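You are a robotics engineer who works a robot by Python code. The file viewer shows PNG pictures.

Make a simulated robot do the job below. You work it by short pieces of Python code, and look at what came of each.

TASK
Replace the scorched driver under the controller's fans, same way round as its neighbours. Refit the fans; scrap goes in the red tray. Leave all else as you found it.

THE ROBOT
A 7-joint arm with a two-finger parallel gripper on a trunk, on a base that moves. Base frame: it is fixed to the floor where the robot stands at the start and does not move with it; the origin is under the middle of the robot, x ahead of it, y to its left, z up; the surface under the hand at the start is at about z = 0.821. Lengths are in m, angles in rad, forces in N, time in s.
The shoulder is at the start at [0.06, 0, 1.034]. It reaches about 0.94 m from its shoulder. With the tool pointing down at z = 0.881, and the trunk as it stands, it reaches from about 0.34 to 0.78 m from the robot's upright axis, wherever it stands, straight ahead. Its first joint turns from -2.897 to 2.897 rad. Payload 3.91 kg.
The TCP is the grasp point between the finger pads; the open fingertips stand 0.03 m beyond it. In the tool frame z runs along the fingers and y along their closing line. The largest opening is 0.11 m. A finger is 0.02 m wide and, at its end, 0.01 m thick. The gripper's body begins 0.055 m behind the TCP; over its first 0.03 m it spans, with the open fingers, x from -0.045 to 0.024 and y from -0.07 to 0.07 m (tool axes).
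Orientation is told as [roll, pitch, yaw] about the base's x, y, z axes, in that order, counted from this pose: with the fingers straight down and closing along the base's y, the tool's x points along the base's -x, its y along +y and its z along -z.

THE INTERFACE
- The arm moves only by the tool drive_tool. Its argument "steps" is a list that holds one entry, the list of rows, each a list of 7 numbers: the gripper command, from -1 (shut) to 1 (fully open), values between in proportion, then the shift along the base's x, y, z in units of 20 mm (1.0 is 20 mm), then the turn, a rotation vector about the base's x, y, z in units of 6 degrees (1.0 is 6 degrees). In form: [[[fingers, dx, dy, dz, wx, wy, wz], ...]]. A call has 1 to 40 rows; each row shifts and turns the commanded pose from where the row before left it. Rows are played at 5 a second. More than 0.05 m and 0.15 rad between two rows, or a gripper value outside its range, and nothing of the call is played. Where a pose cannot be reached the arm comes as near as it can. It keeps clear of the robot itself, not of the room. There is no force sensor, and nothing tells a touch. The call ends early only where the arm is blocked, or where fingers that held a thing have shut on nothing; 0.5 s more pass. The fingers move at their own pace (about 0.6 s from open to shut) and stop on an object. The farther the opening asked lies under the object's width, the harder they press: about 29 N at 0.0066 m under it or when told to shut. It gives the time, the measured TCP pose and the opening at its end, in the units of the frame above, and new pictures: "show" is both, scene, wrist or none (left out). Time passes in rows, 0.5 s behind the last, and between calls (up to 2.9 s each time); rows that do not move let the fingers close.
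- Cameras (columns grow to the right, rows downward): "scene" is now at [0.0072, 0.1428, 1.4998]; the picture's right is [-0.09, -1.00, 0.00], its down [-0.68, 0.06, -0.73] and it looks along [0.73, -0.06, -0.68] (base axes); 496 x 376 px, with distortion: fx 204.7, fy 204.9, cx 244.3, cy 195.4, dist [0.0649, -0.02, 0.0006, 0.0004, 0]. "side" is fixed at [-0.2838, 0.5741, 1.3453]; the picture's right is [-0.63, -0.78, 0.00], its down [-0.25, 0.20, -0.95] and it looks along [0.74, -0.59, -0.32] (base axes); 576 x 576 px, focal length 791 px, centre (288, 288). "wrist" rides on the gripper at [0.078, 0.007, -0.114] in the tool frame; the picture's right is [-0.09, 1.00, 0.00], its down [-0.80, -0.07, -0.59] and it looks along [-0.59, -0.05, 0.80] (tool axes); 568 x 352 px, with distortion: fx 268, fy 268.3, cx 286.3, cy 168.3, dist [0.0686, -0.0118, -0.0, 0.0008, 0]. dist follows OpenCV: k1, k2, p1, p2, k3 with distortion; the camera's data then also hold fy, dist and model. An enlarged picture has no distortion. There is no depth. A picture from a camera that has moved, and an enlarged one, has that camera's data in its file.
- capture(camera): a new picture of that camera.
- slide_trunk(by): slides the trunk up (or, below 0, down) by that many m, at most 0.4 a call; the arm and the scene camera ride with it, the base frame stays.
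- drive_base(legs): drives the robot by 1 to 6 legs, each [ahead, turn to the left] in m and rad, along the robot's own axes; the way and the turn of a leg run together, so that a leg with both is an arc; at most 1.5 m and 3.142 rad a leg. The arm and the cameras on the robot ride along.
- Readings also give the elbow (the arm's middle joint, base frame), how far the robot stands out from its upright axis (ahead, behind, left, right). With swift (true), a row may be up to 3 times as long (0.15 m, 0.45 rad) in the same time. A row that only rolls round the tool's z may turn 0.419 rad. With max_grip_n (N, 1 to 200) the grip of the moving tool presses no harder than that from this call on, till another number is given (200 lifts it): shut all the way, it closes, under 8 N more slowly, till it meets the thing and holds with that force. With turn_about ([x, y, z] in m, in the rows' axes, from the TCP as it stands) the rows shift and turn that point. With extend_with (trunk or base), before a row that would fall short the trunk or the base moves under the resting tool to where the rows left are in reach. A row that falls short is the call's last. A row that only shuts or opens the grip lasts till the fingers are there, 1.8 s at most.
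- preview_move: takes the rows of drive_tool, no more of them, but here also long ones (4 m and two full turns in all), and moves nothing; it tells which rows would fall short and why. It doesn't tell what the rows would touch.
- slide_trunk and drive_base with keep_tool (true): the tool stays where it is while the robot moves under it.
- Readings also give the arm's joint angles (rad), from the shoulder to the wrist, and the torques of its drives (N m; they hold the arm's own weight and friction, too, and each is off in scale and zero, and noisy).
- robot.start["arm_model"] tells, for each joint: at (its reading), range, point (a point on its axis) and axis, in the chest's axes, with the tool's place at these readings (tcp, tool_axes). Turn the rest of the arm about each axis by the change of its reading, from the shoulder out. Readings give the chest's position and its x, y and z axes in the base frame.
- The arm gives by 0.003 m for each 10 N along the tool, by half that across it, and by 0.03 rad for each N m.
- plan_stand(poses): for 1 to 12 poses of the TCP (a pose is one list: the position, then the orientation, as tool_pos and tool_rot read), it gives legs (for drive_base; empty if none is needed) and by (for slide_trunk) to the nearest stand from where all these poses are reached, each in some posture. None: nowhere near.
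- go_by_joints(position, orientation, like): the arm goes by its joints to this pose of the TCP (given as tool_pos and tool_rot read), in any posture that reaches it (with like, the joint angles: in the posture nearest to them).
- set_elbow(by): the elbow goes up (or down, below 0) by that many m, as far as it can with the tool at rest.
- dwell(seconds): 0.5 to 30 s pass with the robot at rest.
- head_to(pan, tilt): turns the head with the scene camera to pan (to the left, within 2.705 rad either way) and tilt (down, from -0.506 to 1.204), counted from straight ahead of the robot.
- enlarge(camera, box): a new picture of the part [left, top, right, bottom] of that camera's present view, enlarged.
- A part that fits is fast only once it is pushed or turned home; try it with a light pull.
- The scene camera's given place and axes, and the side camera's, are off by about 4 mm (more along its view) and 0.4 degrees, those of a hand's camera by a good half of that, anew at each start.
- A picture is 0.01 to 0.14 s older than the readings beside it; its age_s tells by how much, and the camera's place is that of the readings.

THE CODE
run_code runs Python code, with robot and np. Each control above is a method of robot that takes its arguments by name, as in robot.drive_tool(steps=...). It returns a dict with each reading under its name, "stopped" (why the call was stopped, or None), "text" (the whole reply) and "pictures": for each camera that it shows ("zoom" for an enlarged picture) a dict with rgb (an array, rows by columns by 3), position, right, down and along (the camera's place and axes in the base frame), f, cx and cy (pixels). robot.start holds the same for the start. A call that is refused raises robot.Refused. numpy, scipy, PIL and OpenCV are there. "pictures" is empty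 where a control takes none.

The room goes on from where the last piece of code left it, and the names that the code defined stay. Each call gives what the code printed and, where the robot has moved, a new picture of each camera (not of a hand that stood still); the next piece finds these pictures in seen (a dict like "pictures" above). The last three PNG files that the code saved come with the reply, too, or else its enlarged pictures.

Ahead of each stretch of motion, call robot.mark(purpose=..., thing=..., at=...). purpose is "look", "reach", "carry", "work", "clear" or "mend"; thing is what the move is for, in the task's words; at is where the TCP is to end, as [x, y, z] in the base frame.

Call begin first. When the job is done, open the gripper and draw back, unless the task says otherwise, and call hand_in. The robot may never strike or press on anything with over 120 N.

Request:
begin()

```text
The code runs in /workdir/runs/start0.
time_s: 0.0
tool_pos: [0.3028, -0.1921, 1.0201]
tool_rot: [-0.001, 0.001, 0.001]
grip_width: 0.1099
joint angles: [0.161, -0.075, -0.487, 2.316, -0.045, 0.894, -0.618]
joint torques: [0.04, -5.87, 0.77, -6.66, 0.02, 0.04, -0.04]
elbow: [0.0589, -0.02, 1.4167]
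trunk travel left (down, up): [-0.479, 0.131]
robot x, y, heading: [0.0002, -0.0018, 0.002]
stands out: [0.361, 0.25, 0.258, 0.261]
chest position: [-0.0009, 0.0003, 1.0334]
chest axes: [[1.0, 0.0, 0.0], [0.0, 1.0, 0.0], [0.0, 0.0, 1.0]]
head pan, tilt: [-0.086, 0.747]
at 0 s; pictures: scene, wrist, side
```

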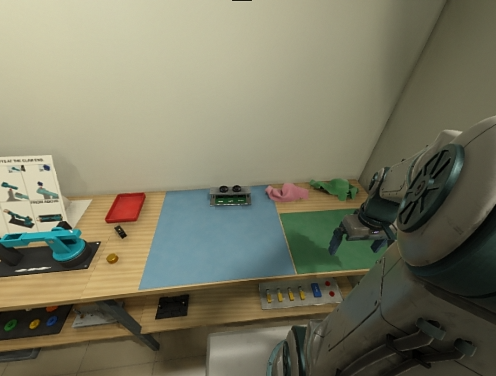

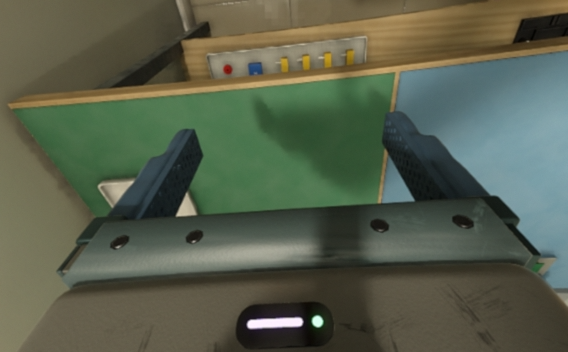

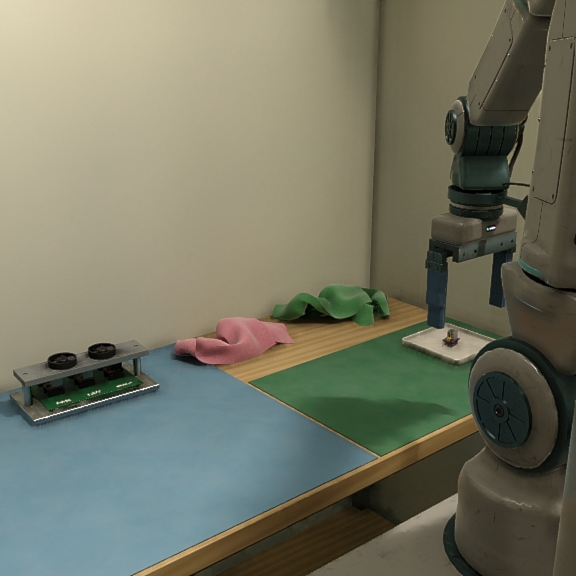

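```python
import cv2
from PIL import Image
print(robot.start.keys())
print(robot.start['arm_model'])
def sv(p,name):
    Image.fromarray(p['rgb']).save(name)
a=robot.enlarge(camera='side',box=[0,300,170,470])['pictures']['zoom']; sv(a,'a.png')
b=robot.enlarge(camera='side',box=[395,290,505,400])['pictures']['zoom']; sv(b,'b.png')
c=robot.enlarge(camera='scene',box=[195,170,265,220])['pictures']['zoom']; sv(c,'c.png')
for p in (a,b,c): print({k:v for k,v in p.items() if k!='rgb'}, p['rgb'].shape)
```

```text
dict_keys(['stopped', 'text', 'time_s', 'tool_pos', 'tool_rot', 'grip_width', 'joint angles', 'joint torques', 'elbow', 'trunk travel left (down, up)', 'robot x, y, heading', 'stands out', 'chest position', 'chest axes', 'head pan, tilt', 'pictures', 'arm_model'])
{'at': [0.16109, -0.07487, -0.4866, 2.31553, -0.04485, 0.89291, -0.61837], 'range': [[-2.86234, 2.86234], [-1.46608, 2.05949], [-2.56563, 2.56563], [0.03491, 2.56563], [-2.86234, 2.86234], [-2.00713, 2.00713], [-3.00197, 3.00197]], 'point': [[0.06, 0.0, -0.1599], [0.06, 0.0, 0.0001], [0.0516, 0.0013, 0.1137], [0.062, -0.0183, 0.3815], [0.1514, -0.0839, 0.3407], [0.3024, -0.1914, 0.1914], [0.3024, -0.1914, 0.1214]], 'axis': [[0.0, 0.0, -1.0], [0.1605, 0.987, 0.0], [-0.0738, 0.012, 0.9972], [0.6021, 0.7977, 0.035], [0.6346, -0.4515, -0.6273], [0.5797, 0.8148, 0.0001], [0.0, 0.0001, -1.0]], 'slides': [False, False, False, False, False, False, False], 'tcp': [0.3024, -0.1914, -0.0136], 'tool_axes': [[-1.0, 0.0001, 0.0], [0.0001, 1.0, 0.0001], [0.0, 0.0001, -1.0]]}
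{'position': array([-0.2838,  0.5741,  1.3453]), 'right': array([-0.6267, -0.7793,  0.    ]), 'down': array([-0.2491,  0.2004, -0.9475]), 'along': array([ 0.7384, -0.5938, -0.3197]), 'f': 2681.0, 'cx': 975.8, 'cy': -40.7, 'age_s': 0.02} (576, 576, 3)
{'position': array([-0.2838,  0.5741,  1.3453]), 'right': array([-0.6267, -0.7793,  0.    ]), 'down': array([-0.2491,  0.2004, -0.9475]), 'along': array([ 0.7384, -0.5938, -0.3197]), 'f': 4143.4, 'cx': -560.3, 'cy': -10.5, 'age_s': 0.02} (576, 576, 3)
{'position': array([0.0072, 0.1428, 1.4998]), 'right': array([-0.0863, -0.9963,  0.    ]), 'down': array([-0.6771,  0.0586, -0.7336]), 'along': array([ 0.7308, -0.0633, -0.6796]), 'f': 1454.1, 'cx': 348.8, 'cy': 190.3, 'age_s': 0.036} (375, 496, 3)
at 0 s; pictures: a.png, b.png, c.png
```

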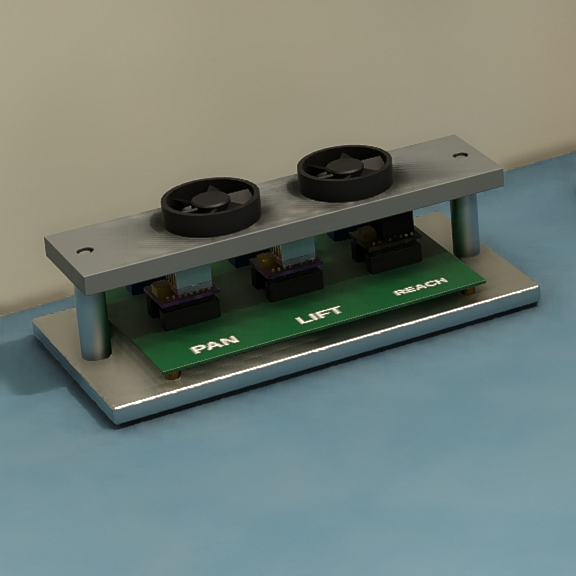

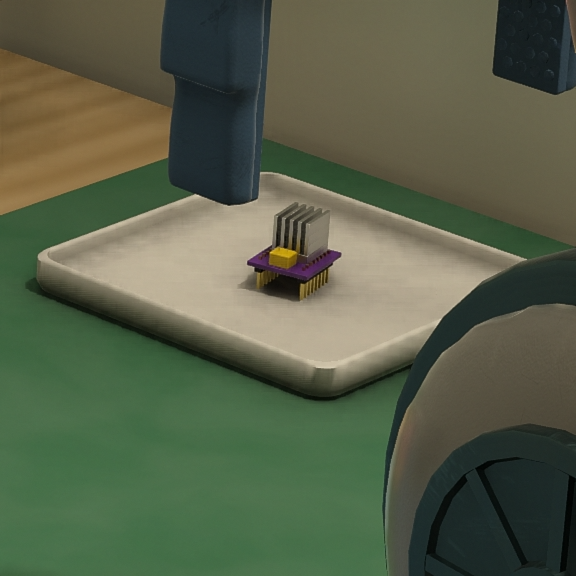

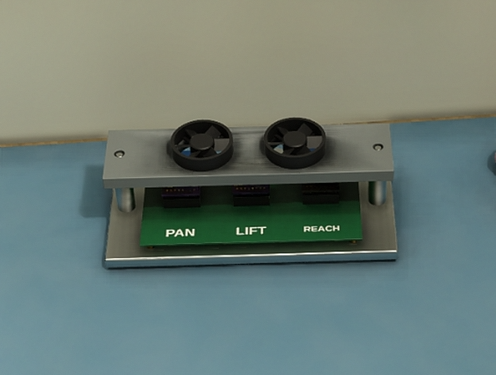

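```python
def zoom(cam,box,name=None,scale=1):
    p=robot.enlarge(camera=cam,box=box)['pictures']['zoom']
    if name:
        im=Image.fromarray(p['rgb'])
        if scale!=1: im=im.resize((int(im.width*scale),int(im.height*scale)),Image.LANCZOS)
        im.save(name)
    return p
def ray(p,u,v):
    fx=p['f']; fy=p.get('fy',fx)
    x=(u-p['cx'])/fx; y=(v-p['cy'])/fy
    if p.get('dist') is not None:
        K=np.array([[fx,0,p['cx']],[0,fy,p['cy']],[0,0,1.]])
        x,y=cv2.undistortPoints(np.array([[[u,v]]],float),K,np.array(p['dist'],float)).ravel()
    d=np.array(p['along'])+x*np.array(p['right'])+y*np.array(p['down'])
    return np.array(p['position']),d/np.linalg.norm(d)
def onz(p,u,v,z):
    o,d=ray(p,u,v); return o+d*(z-o[2])/d[2]
def tri(*obs):
    A=np.zeros((3,3));bb=np.zeros(3);rs=[]
    for p,u,v in obs:
        o,d=ray(p,u,v);M=np.eye(3)-np.outer(d,d);A+=M;bb+=M@o;rs.append((o,M))
    X=np.linalg.solve(A,bb)
    return X,[round(float(np.linalg.norm(M@(X-o))),4) for o,M in rs]
def proj(p,X):
    X=np.atleast_2d(X)-np.array(p['position'])
    c=np.stack([X@p['right'],X@p['down'],X@p['along']],1)
    x=c[:,0]/c[:,2];y=c[:,1]/c[:,2]
    if p.get('dist') is not None:
        k1,k2,p1,p2,k3=p['dist'];r2=x*x+y*y;g=1+k1*r2+k2*r2*r2+k3*r2**3
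        x,y=x*g+2*p1*x*y+p2*(r2+2*x*x),y*g+p1*(r2+2*y*y)+2*p2*x*y
    return np.stack([x*p['f']+p['cx'],y*p.get('fy',p['f'])+p['cy']],1)
np.set_printoptions(precision=4,suppress=True)
a1=zoom('side',[5,335,101,431],'a.png',1.7)
a2=zoom('side',[70,320,166,416],'b.png',1.7)
c1=zoom('scene',[205,178,257,214],'c.png',2)
print(robot.start['pictures']['wrist'].keys())
```

```text
dict_keys(['position', 'right', 'down', 'along', 'f', 'cx', 'cy', 'fy', 'dist', 'model', 'age_s', 'rgb'])
at 0 s; pictures: a.png, b.png, c.png
```

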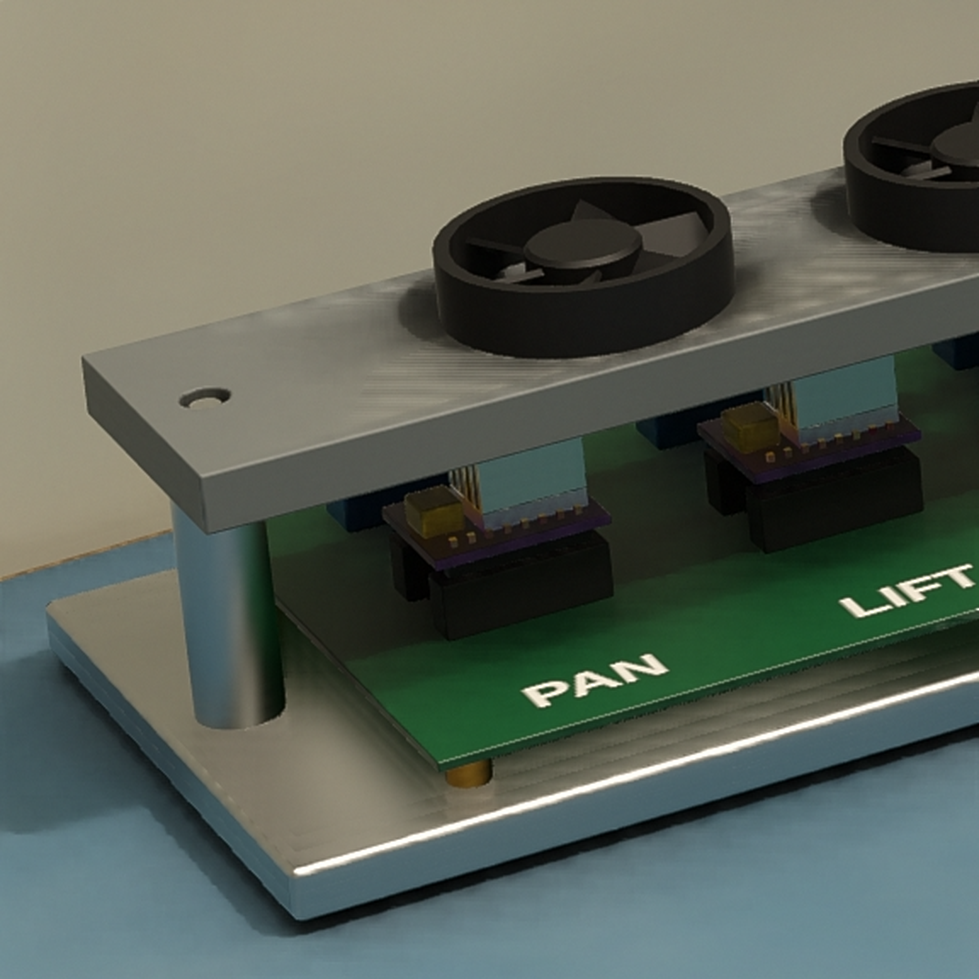

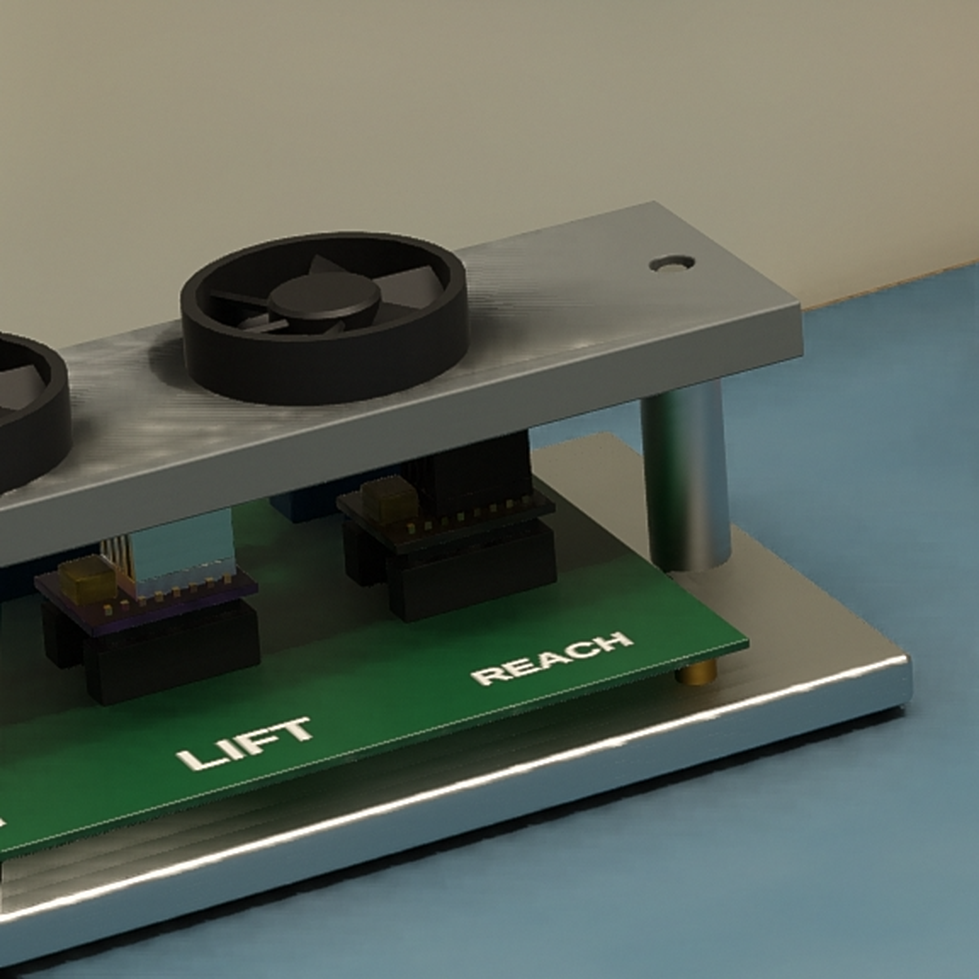

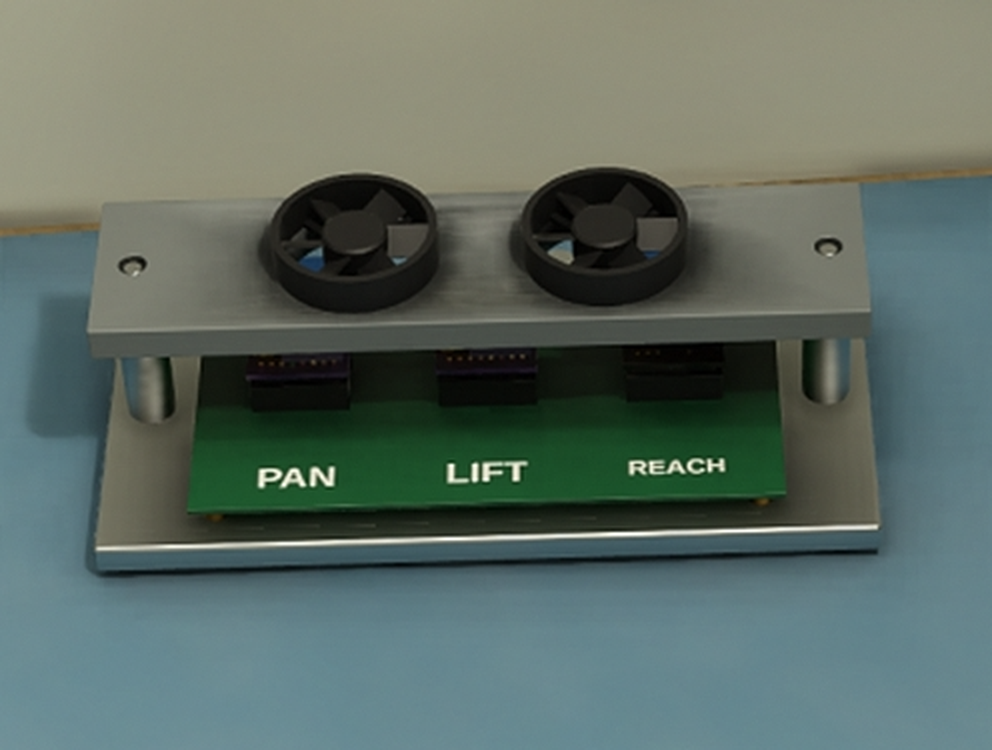

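```python
def A1(u,v): return (a1,u/1.7,v/1.7)
def A2(u,v): return (a2,u/1.7,v/1.7)
def C1(u,v): return (c1,u/2,v/2)
pts={
'holeL':(A1(205,398),C1(132,265)),
'holeR':(A2(672,264),C1(828,247)),
'barFL':(A1(203,478),C1(88,334)),
'barFLb':(A1(207,534),C1(92,358)),
'barBL':(A1(82,357),C1(104,203)),
'barFR':(A2(802,303),C1(871,312)),
'barFRb':(A2(803,355),C1(869,336)),
'barBR':(A2(654,201),C1(859,184)),
'pcbFL':(A1(440,765),C1(188,512)),
'pcbFR':(A2(749,641),C1(786,494)),
'baseFL':(A1(295,873),C1(96,549)),
'baseFR':(A2(910,657),C1(880,526)),
'sockR_FRb':(A2(556,582),C1(720,398)),
'sockR_FLb':(A2(406,621),C1(627,401)),
'sockM_FLb':(A2(104,704),C1(440,406)),
'sockM_FRb':(A2(260,663),C1(536,403)),
'drvM_FL':(A2(95,628),C1(436,369)),
'drvM_FR':(A2(258,586),C1(537,366)),
}
P={}
for k,o in pts.items():
    P[k],r=tri(*o); print(k,P[k],r)
sc=robot.start['pictures']['scene']; sd=robot.start['pictures']['side']
for n,uv in dict(redBL=(119,194),redBR=(146,193),redFR=(137,220),redFL=(105,223),matFL=(139,290),matFR=(295,274),matBL=(166,191),matBR=(268,185)).items():
    print(n,onz(sc,*uv,0.825))
for n,uv in dict(trayL=(38,290),trayF=(325,398),pin=(303,300),pinL=(260,289),pinR=(328,283)).items():
    print(n,onz(b,*uv,0.823))
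d1=zoom('scene',[90,180,170,240],'a.png',2)
d2=zoom('side',[425,315,475,365],'b.png',1.5)
d3=zoom('wrist',[70,150,230,250],'c.png',1.5)
```

```text
holeL [0.7214 0.2305 0.8817] [0.0018, 0.0018]
holeR [0.7119 0.0641 0.8831] [0.0018, 0.0018]
barFL [0.6978 0.2401 0.8814] [0.0017, 0.0017]
barFLb [0.6987 0.2402 0.8729] [0.0017, 0.0017]
barBL [0.7459 0.2382 0.8811] [0.0019, 0.0019]
barFR [0.6877 0.0562 0.8829] [0.0016, 0.0016]
barFRb [0.6883 0.0564 0.8747] [0.0014, 0.0014]
barBR [0.735  0.0543 0.8829] [0.002, 0.002]
pcbFL [0.6772 0.2202 0.841 ] [0.0015, 0.0015]
pcbFR [0.6696 0.0777 0.8422] [0.0014, 0.0014]
baseFL [0.6735 0.2425 0.8339] [0.0014, 0.0014]
baseFR [0.6634 0.0555 0.8354] [0.0012, 0.0012]
sockR_FRb [0.7034 0.0907 0.843 ] [0.0014, 0.0014]
sockR_FLb [0.7048 0.1137 0.8428] [0.0017, 0.0017]
sockM_FLb [0.707  0.1593 0.8427] [0.0016, 0.0016]
sockM_FRb [0.7065 0.1358 0.8423] [0.0016, 0.0016]
drvM_FL [0.7075 0.1595 0.8545] [0.0015, 0.0015]
drvM_FR [0.707 0.135 0.854] [0.0014, 0.0014]
redBL [0.7948 0.6772 0.825 ]
redBR [0.7912 0.5534 0.825 ]
redFR [0.6197 0.5458 0.825 ]
redFL [0.6155 0.6698 0.825 ]
matFL [0.3209 0.4522 0.825 ]
matFR [ 0.3268 -0.0578  0.825 ]
matBL [0.798  0.4613 0.825 ]
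matBR [ 0.8004 -0.0478  0.825 ]
trayL [ 0.5631 -0.3561  0.823 ]
trayF [ 0.4494 -0.3622  0.823 ]
pin [ 0.5038 -0.4167  0.823 ]
pinL [ 0.5185 -0.4129  0.823 ]
pinR [ 0.508  -0.4341  0.823 ]
at 0 s; pictures: a.png, b.png, c.png
```

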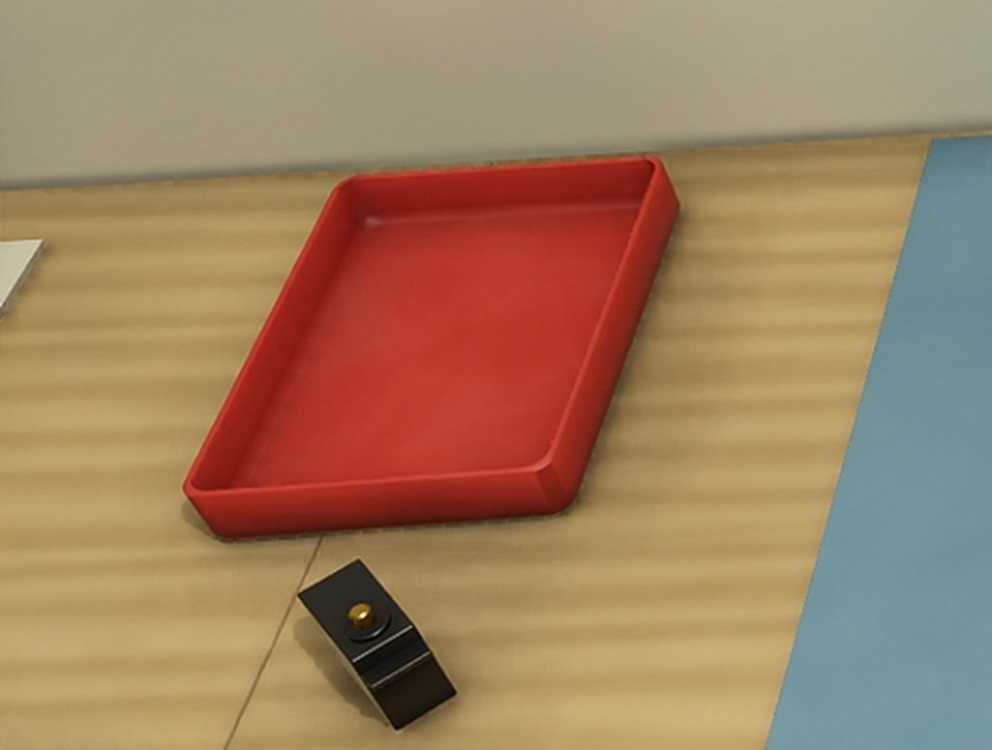

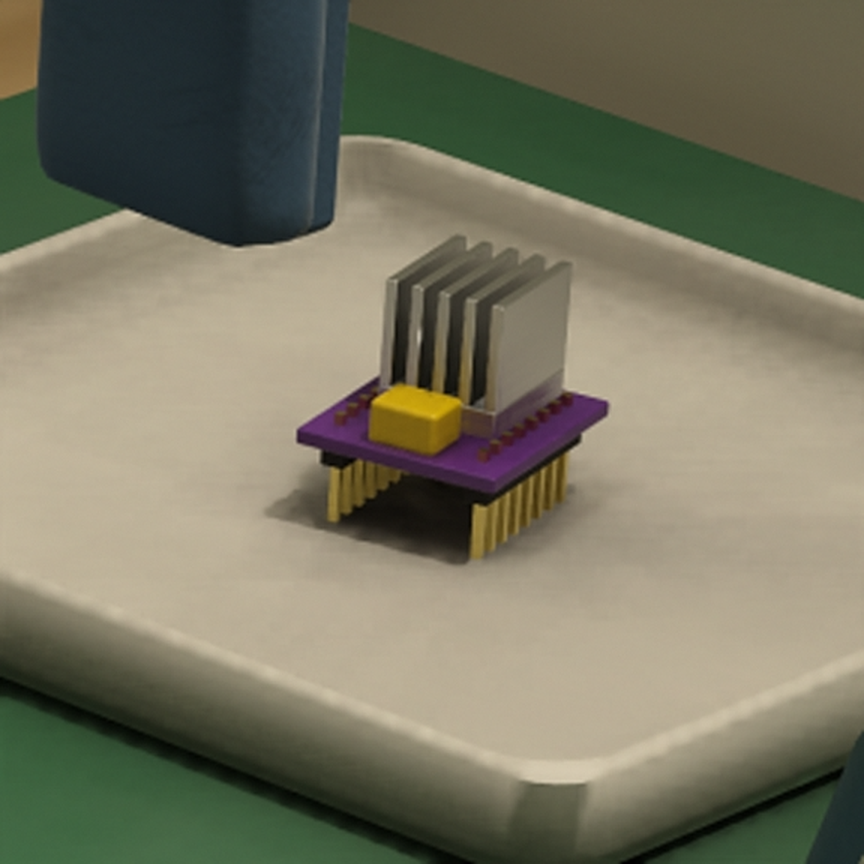

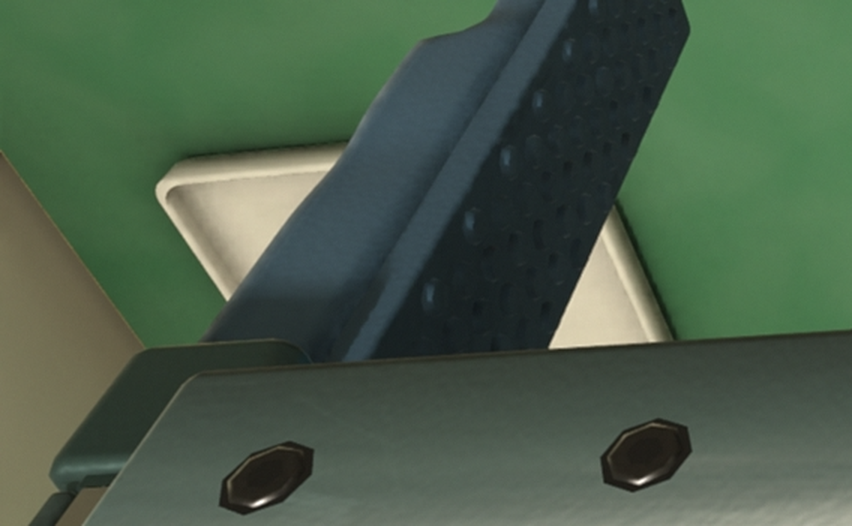

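```python
g1=zoom('side',[390,150,576,336],'a.png',1.6)
g2=zoom('side',[330,240,450,360],'b.png',1.5)
g3=zoom('scene',[320,160,420,270],'c.png',2)
print(g3['rgb'].shape)
y0=-np.pi/2-0.056
for poses in ([[0.717,0.147,0.90,0,0,y0],[0.715,0.10,0.886,0,0,y0],[0.51,-0.42,0.865,0,0,-1.33]],
              [[0.717,0.147,0.90,0,0,y0],[0.715,0.10,0.886,0,0,y0],[0.51,-0.42,0.865,0,0,-1.33],[0.66,0.58,0.87,0,0,-1.0]],
              [[0.66,0.58,0.87,0,0,-1.0]]):
    print(robot.plan_stand(poses=poses)['text'])
```

```text
(375, 496, 3)
legs: [[0.075, 0.0]]
by: 0.0
legs: [[0.0, 0.244], [0.3092, 0.0], [0.0, -0.244]]
by: 0.1
legs: [[0.0, 0.588], [0.2704, 0.0], [0.0, -0.588]]
by: 0.1
at 0 s; pictures: scene, wrist, side, a.png, b.png, c.png
```

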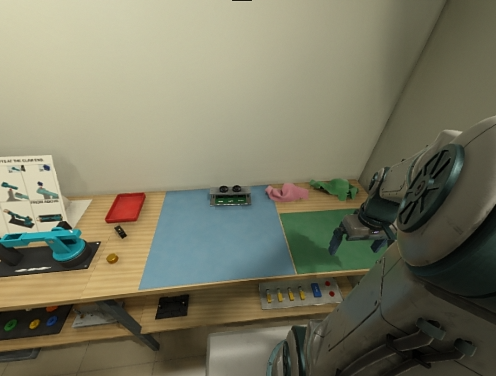

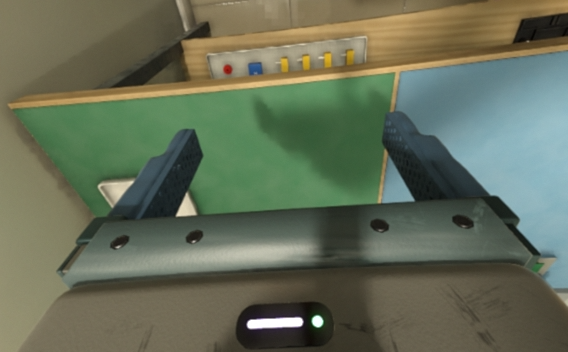

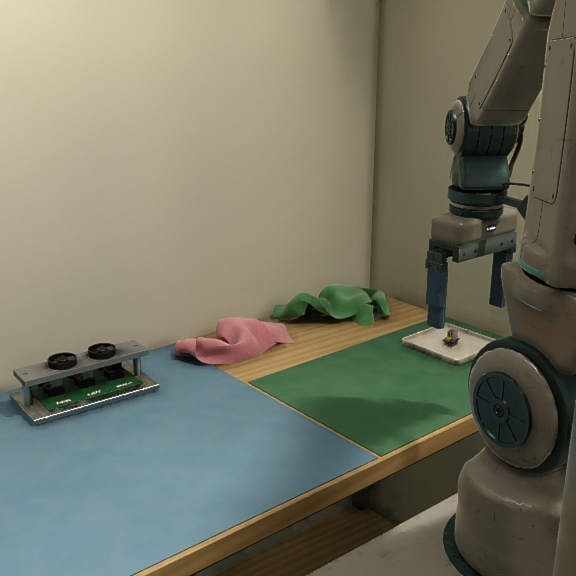

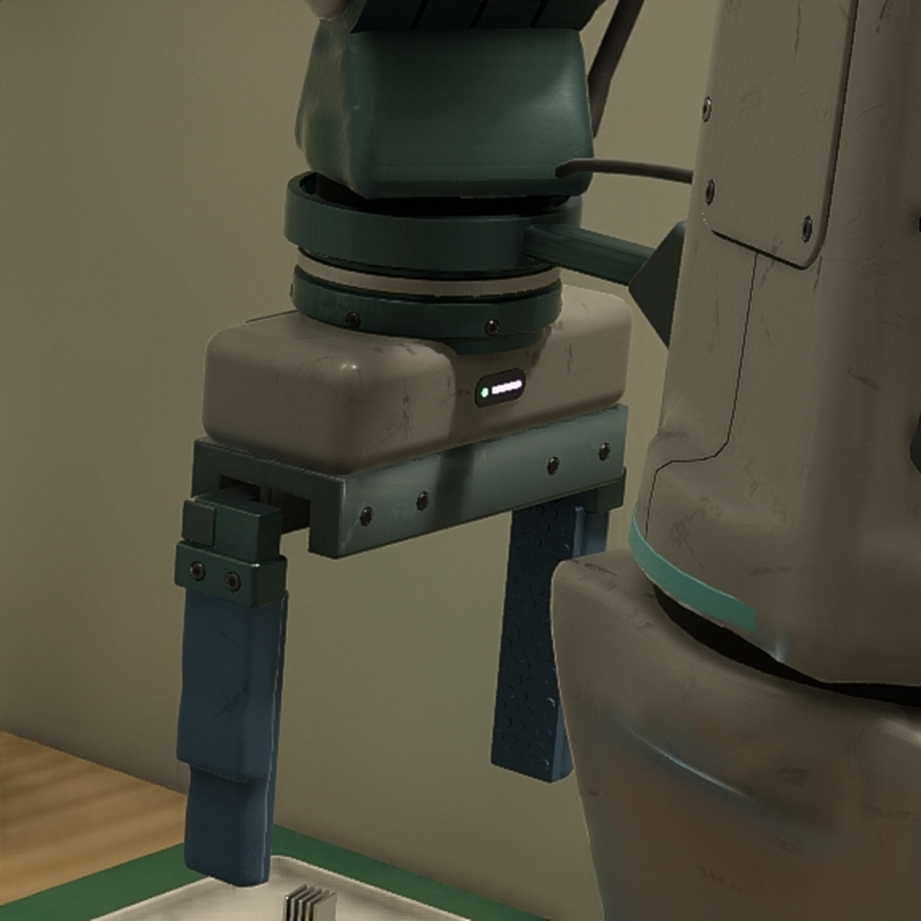

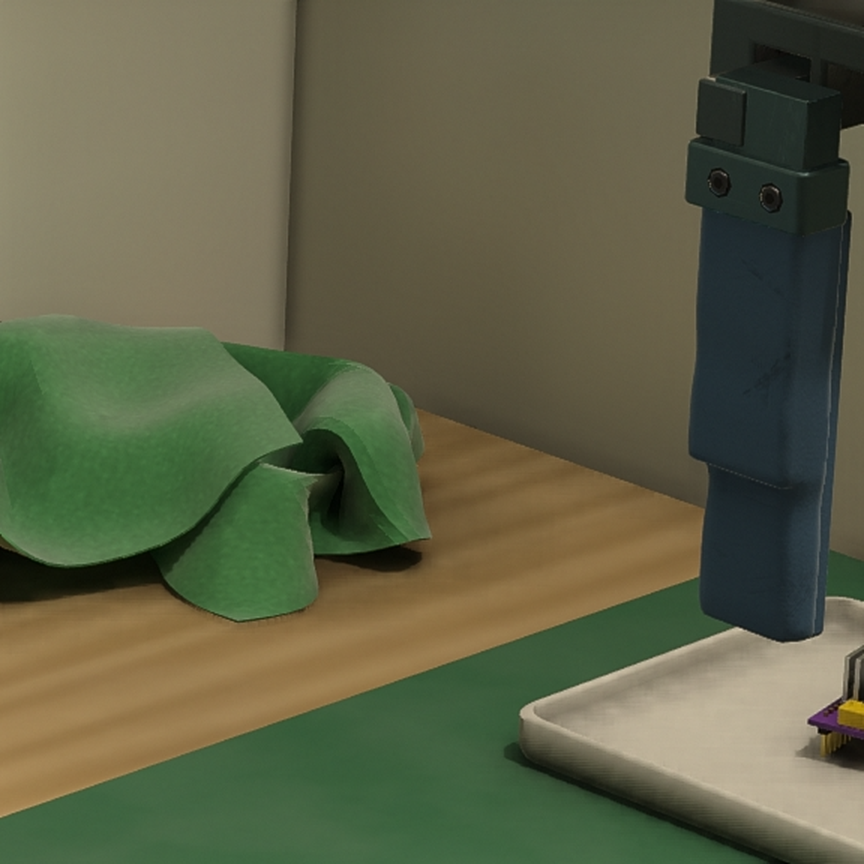

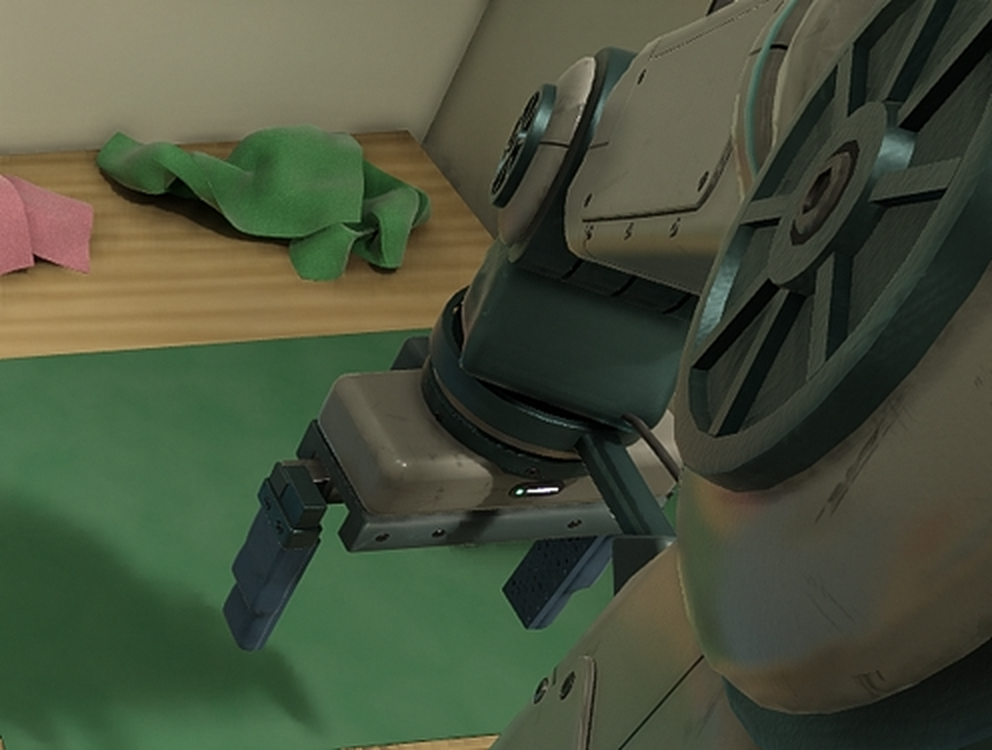

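```python
from scipy.spatial.transform import Rotation as Rot, Slerp
# wall corner: intersection of two vertical planes
o1,e1=ray(g2,287/1.5,300/1.5); o2,e2=ray(g3,440/2,110/2)
t=np.linalg.solve(np.array([e1[:2],-e2[:2]]).T,(o2-o1)[:2]); print('corner',o1+t[0]*e1)
print('table corner',onz(g3,408/2,130/2,0.821))
R0=np.diag([-1.,1,-1])
def RR(r,p,y): return Rot.from_euler('xyz',[r,p,y])
cur=dict(p=np.array(robot.start['tool_pos']),R=RR(*robot.start['tool_rot']),g=1.0)
def longrows(wps):
    p,R=cur['p'],cur['R'];rows=[]
    for q,Q in wps:
        q=np.array(q);rows.append([cur['g'],*((q-p)/0.02),*((Q*R.inv()).as_rotvec()/np.radians(6))]);p,R=q,Q
    return [[float(x) for x in r] for r in rows]
for yy in (y0,y0+np.pi):
    print(yy)
    print(robot.preview_move(steps=[longrows([([0.68,0.147,0.99],RR(0,0,yy)),([0.717,0.147,0.95],RR(0,0,yy)),([0.717,0.147,0.90],RR(0,0,yy)),([0.715,0.10,0.886],RR(0,0,yy)),([0.51,-0.42,0.865],RR(0,0,yy+0.3))])])['text'])
for n,uv in dict(BL=(340,178),BR=(660,157),FR=(548,468),FL=(186,492)).items(): print(n,onz(d1,uv[0]/2,uv[1]/2,0.845))
for n,uv in dict(BR=(680,208),FR=(568,512),FL=(218,538)).items(): print(n,onz(d1,uv[0]/2,uv[1]/2,0.821))
```

```text
corner [ 0.8542 -0.5647  0.8195]
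table corner [ 0.8138 -0.5124  0.821 ]
-1.6267963267948966
every row is in reach
1.5147963267948965
every row is in reach
BL [0.7704 0.6667 0.845 ]
BR [0.7721 0.5505 0.845 ]
FR [0.6161 0.5464 0.845 ]
FL [0.6156 0.6626 0.845 ]
BR [0.7695 0.55   0.821 ]
FR [0.6174 0.5485 0.821 ]
FL [0.6159 0.6628 0.821 ]
at 0 s; pictures: scene, wrist, side
```

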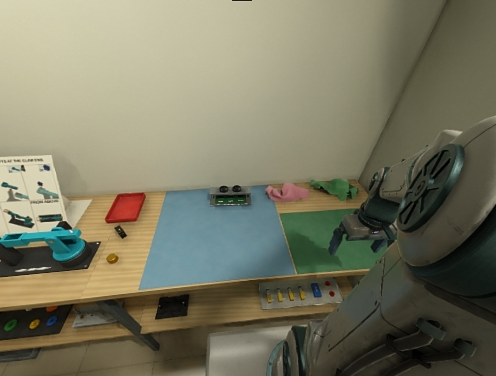

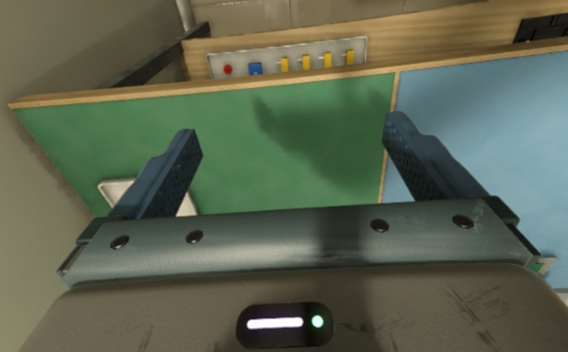

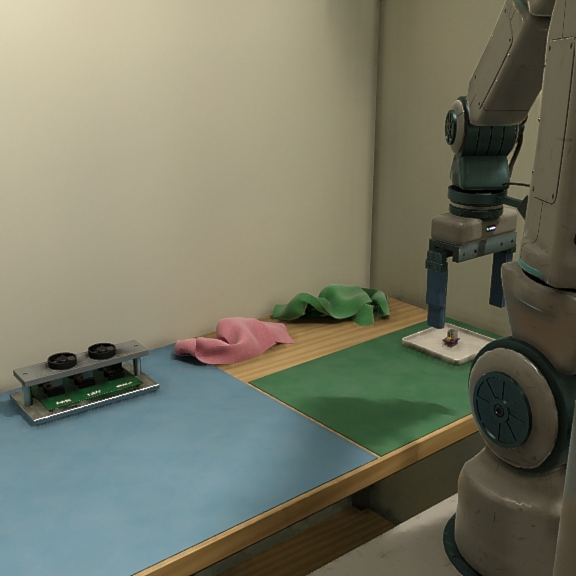

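```python
LOG=[]
def gcmd(w): return float(np.clip(w/0.11*2-1,-1,1))
def plan(wps,n=None,vmax=0.04,wmax=0.125,g=None,gspan=(0,1),blend=0.03,nmin=2):
    """smooth path through waypoints [(pos,Rot)], rounded corners, eased speed"""
    ps=[cur['p']]+[np.array(w[0],float) for w in wps]; Rs=[cur['R']]+[w[1] for w in wps]
    L=[max(np.linalg.norm(ps[i+1]-ps[i]),(Rs[i+1]*Rs[i].inv()).magnitude()*vmax/wmax,1e-6) for i in range(len(wps))]
    S=np.r_[0,np.cumsum(L)]; ps=np.array(ps); sl=Slerp(S,Rot.concatenate(Rs))
    if n is None: n=max(nmin,int(np.ceil(S[-1]/vmax*1.35)))
    tt=(np.arange(n)+0.5)/n; v=np.sin(np.pi/2*np.clip(np.minimum(tt,1-tt)/0.3,0,1)); s=np.cumsum(v)/v.sum()*S[-1]
    out=[]
    for i,si in enumerate(s):
        si=min(si,S[-1]); h=min(blend,si,S[-1]-si); ss=np.clip(si+np.linspace(-h,h,15),0,S[-1])
        q=np.array([np.interp(ss,S,ps[:,k]).mean() for k in range(3)]); Q=sl(ss).mean()
        f=np.clip(((i+1)/n-gspan[0])/(gspan[1]-gspan[0]),0,1)
        out.append((q,Q,cur['g'] if g is None else cur['g']+(g-cur['g'])*f))
    return out
def torows(path):
    p,R=cur['p'],cur['R'];rows=[]
    for q,Q,g in path:
        rows.append([float(x) for x in (g,*((q-p)/0.02),*((Q*R.inv()).as_rotvec()/np.radians(6)))]);p,R=q,Q
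    return rows
def run(path,**kw):
    global last
    r=robot.drive_tool(steps=[torows(path)],**kw); last=r
    cur['p'],cur['R'],cur['g']=path[-1]
    LOG.append((cur['p'].copy(),cur['R'],r))
    print('t',r['time_s'],'stopped',r['stopped'],'\n cmd',cur['p'],cur['R'].as_euler('xyz'),'\n got',r['tool_pos'],r['tool_rot'],'w',r['grip_width'],'\n q',r['joint angles'],'tau',r['joint torques'],'chest',r['chest position'])
    return r
def hold(g,n=1): return [(cur['p'],cur['R'],g)]*n
Ry=RR(0,0,y0)
tgt=[0.7165,0.147,0.955]
path=plan([([0.69,0.125,0.985],Ry),(tgt,Ry)],g=gcmd(0.075),gspan=(0.3,0.8))
print(len(path),robot.preview_move(steps=[torows(path)])['text'])
robot.mark(purpose='reach',thing="the controller's fans",at=[0.7165,0.147,0.905])
r=run(path)
```

```text
20 every row is in reach
t 4.5 stopped None 
 cmd [0.7165 0.147  0.955 ] [ 0.      0.     -1.6268] 
 got [0.7176, 0.1479, 0.956] [0.004, -0.005, -1.629] w 0.0752 
 q [-0.365, 0.953, -0.323, 0.942, 0.269, 1.281, 1.723] tau [0.28, -25.17, -1.4, -7.29, 0.09, -0.07, -0.07] chest [-0.0008, 0.0005, 1.0334]
at 4 s; pictures: scene, wrist, side
```

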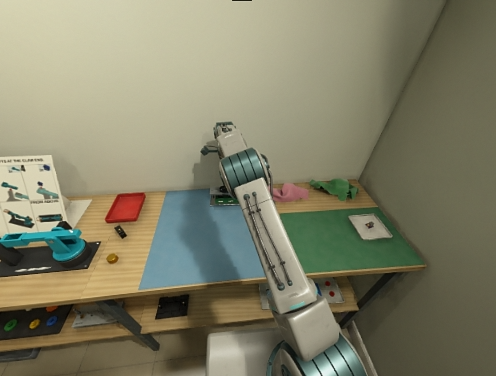

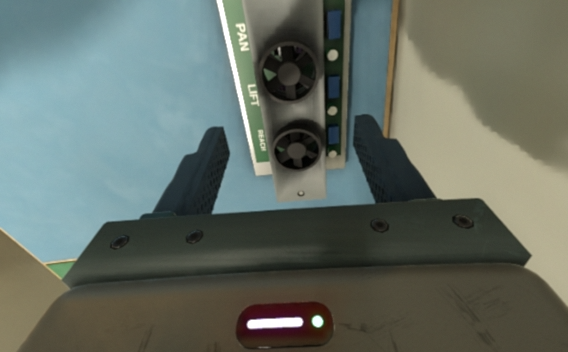

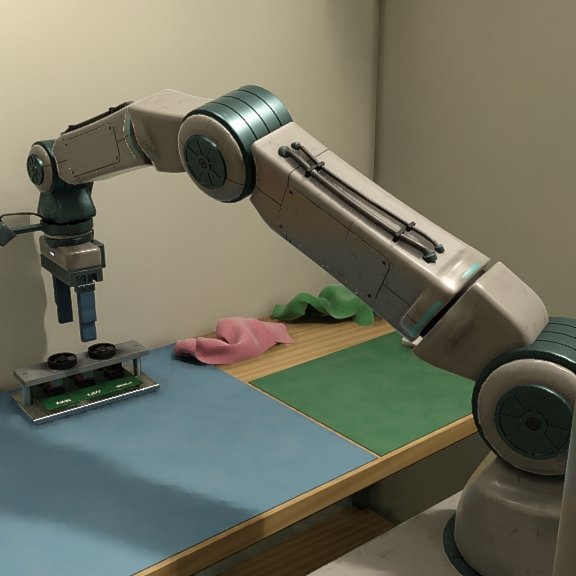

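```python
r_h1=r
w1=zoom('wrist',[190,0,400,210],'a.png',2.5)
s1=zoom('side',[35,295,131,391],'b.png',1.7)
sp1=zoom('scene',[345,208,397,244],'c.png',2)
print(w1['rgb'].shape,{k:v for k,v in w1.items() if k!='rgb'})
w1a=zoom('wrist',[245,115,365,205]); w1b=zoom('wrist',[225,0,365,110]); w1l=zoom('wrist',[165,110,260,169]); w1r=zoom('wrist',[335,100,430,159])
```

```text
(351, 568, 3) {'position': array([0.7282, 0.2248, 1.0697]), 'right': array([ 0.9895, -0.1443,  0.0043]), 'down': array([-0.1182, -0.7928,  0.5978]), 'along': array([-0.083 , -0.592 , -0.8016]), 'f': 457.2, 'cx': 269.7, 'cy': 280.0, 'age_s': 0.031}
at 4 s; pictures: a.png, b.png, c.png
```

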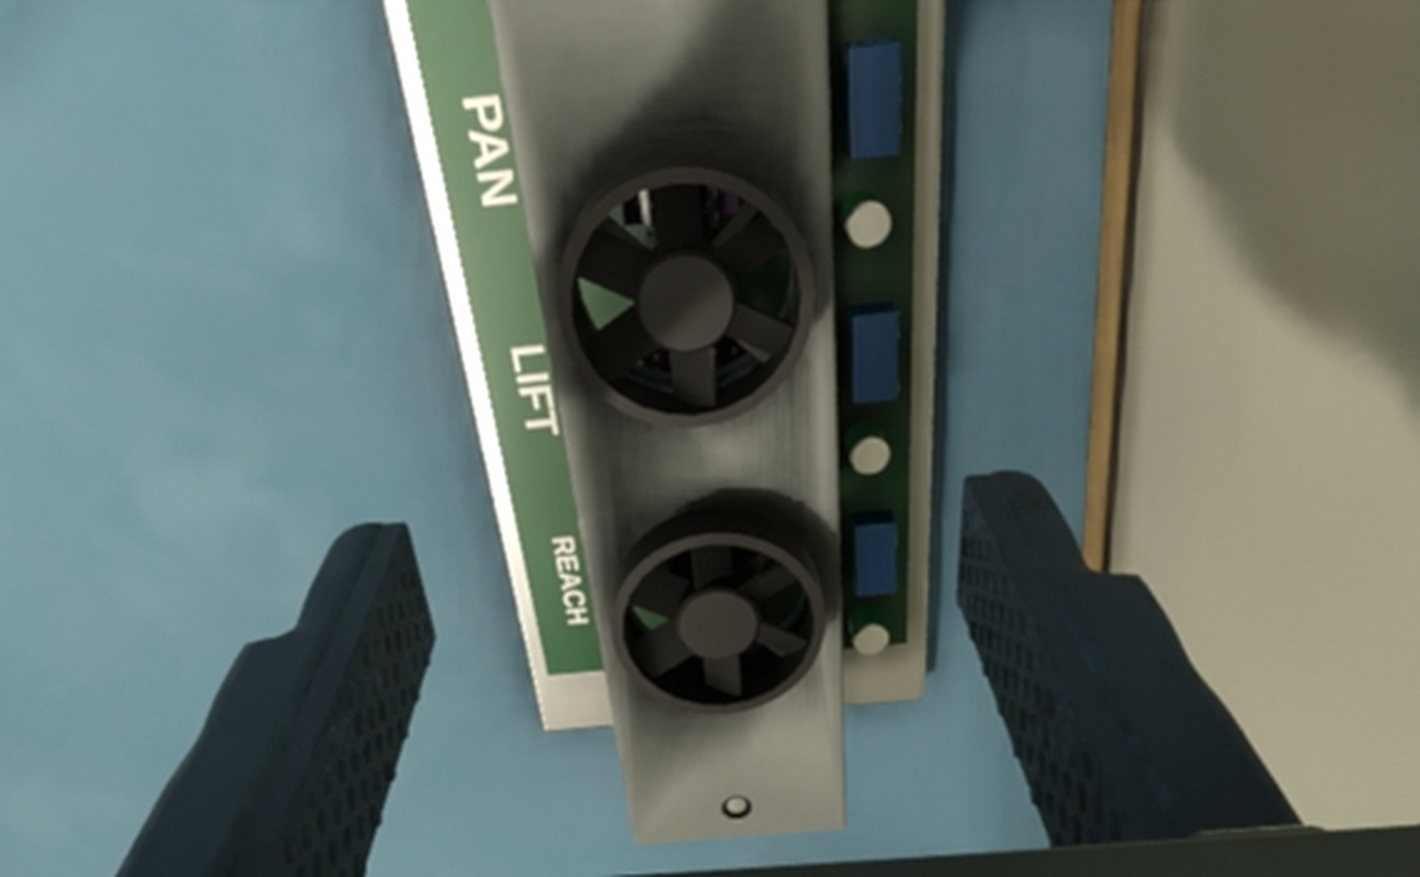

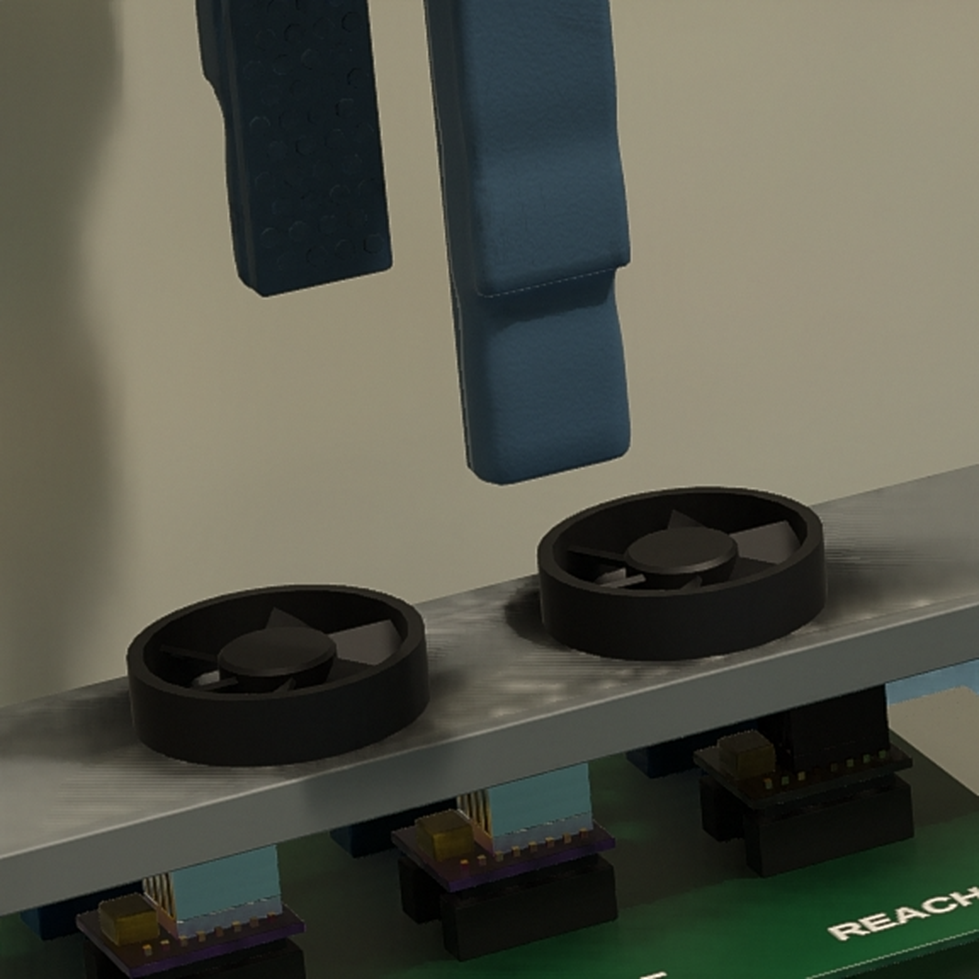

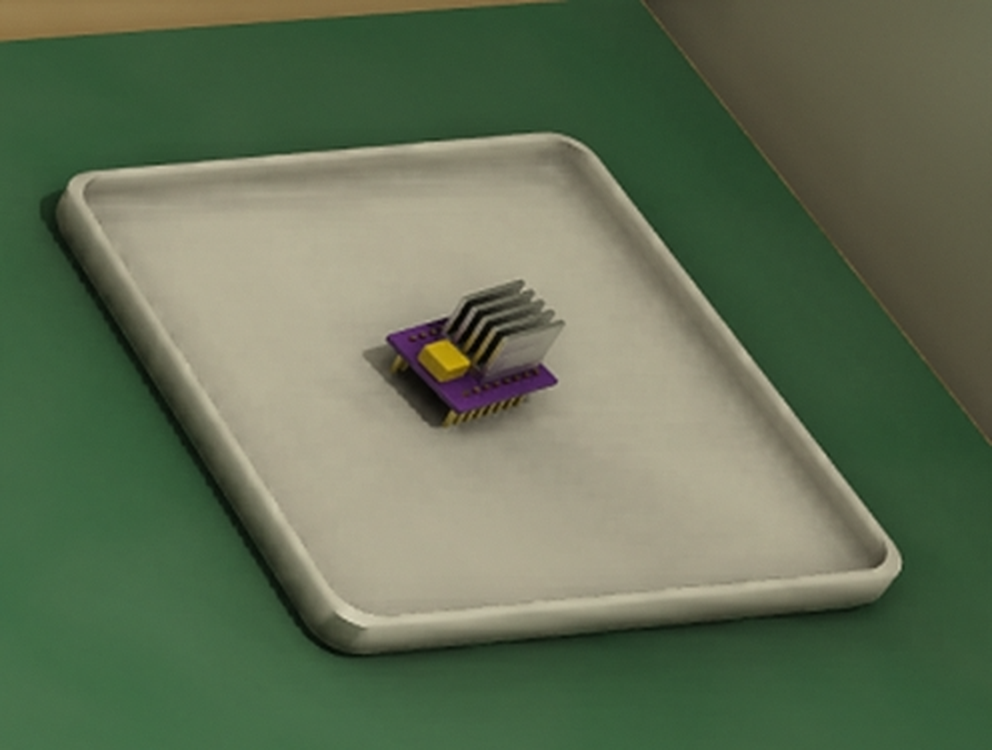

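```python
def show(p,name,scale=2,gamma=1.0,pts=None,lines=None):
    im=(255*(p['rgb']/255.)**gamma).astype(np.uint8)
    im=cv2.resize(im,None,fx=scale,fy=scale,interpolation=cv2.INTER_CUBIC)
    def px(X): return ((proj(p,X))*scale*16).round().astype(int)
    if pts is not None:
        for u in px(np.array(pts)): cv2.circle(im,tuple(int(x) for x in u),3*16,(255,0,0),1,cv2.LINE_AA,4)
    if lines is not None:
        for l in lines:
            cv2.polylines(im,[px(np.array(l)).astype(np.int32)],False,(255,0,0),1,cv2.LINE_AA,4)
    if name: Image.fromarray(im).save(name)
    return im
show(w1a,'a.png');show(w1b,'b.png')
Image.fromarray(np.vstack([show(w1l,None,2,0.7),show(w1r,None,2,0.7)])).save('c.png')
```

```text
at 4 s; pictures: a.png, b.png, c.png
```

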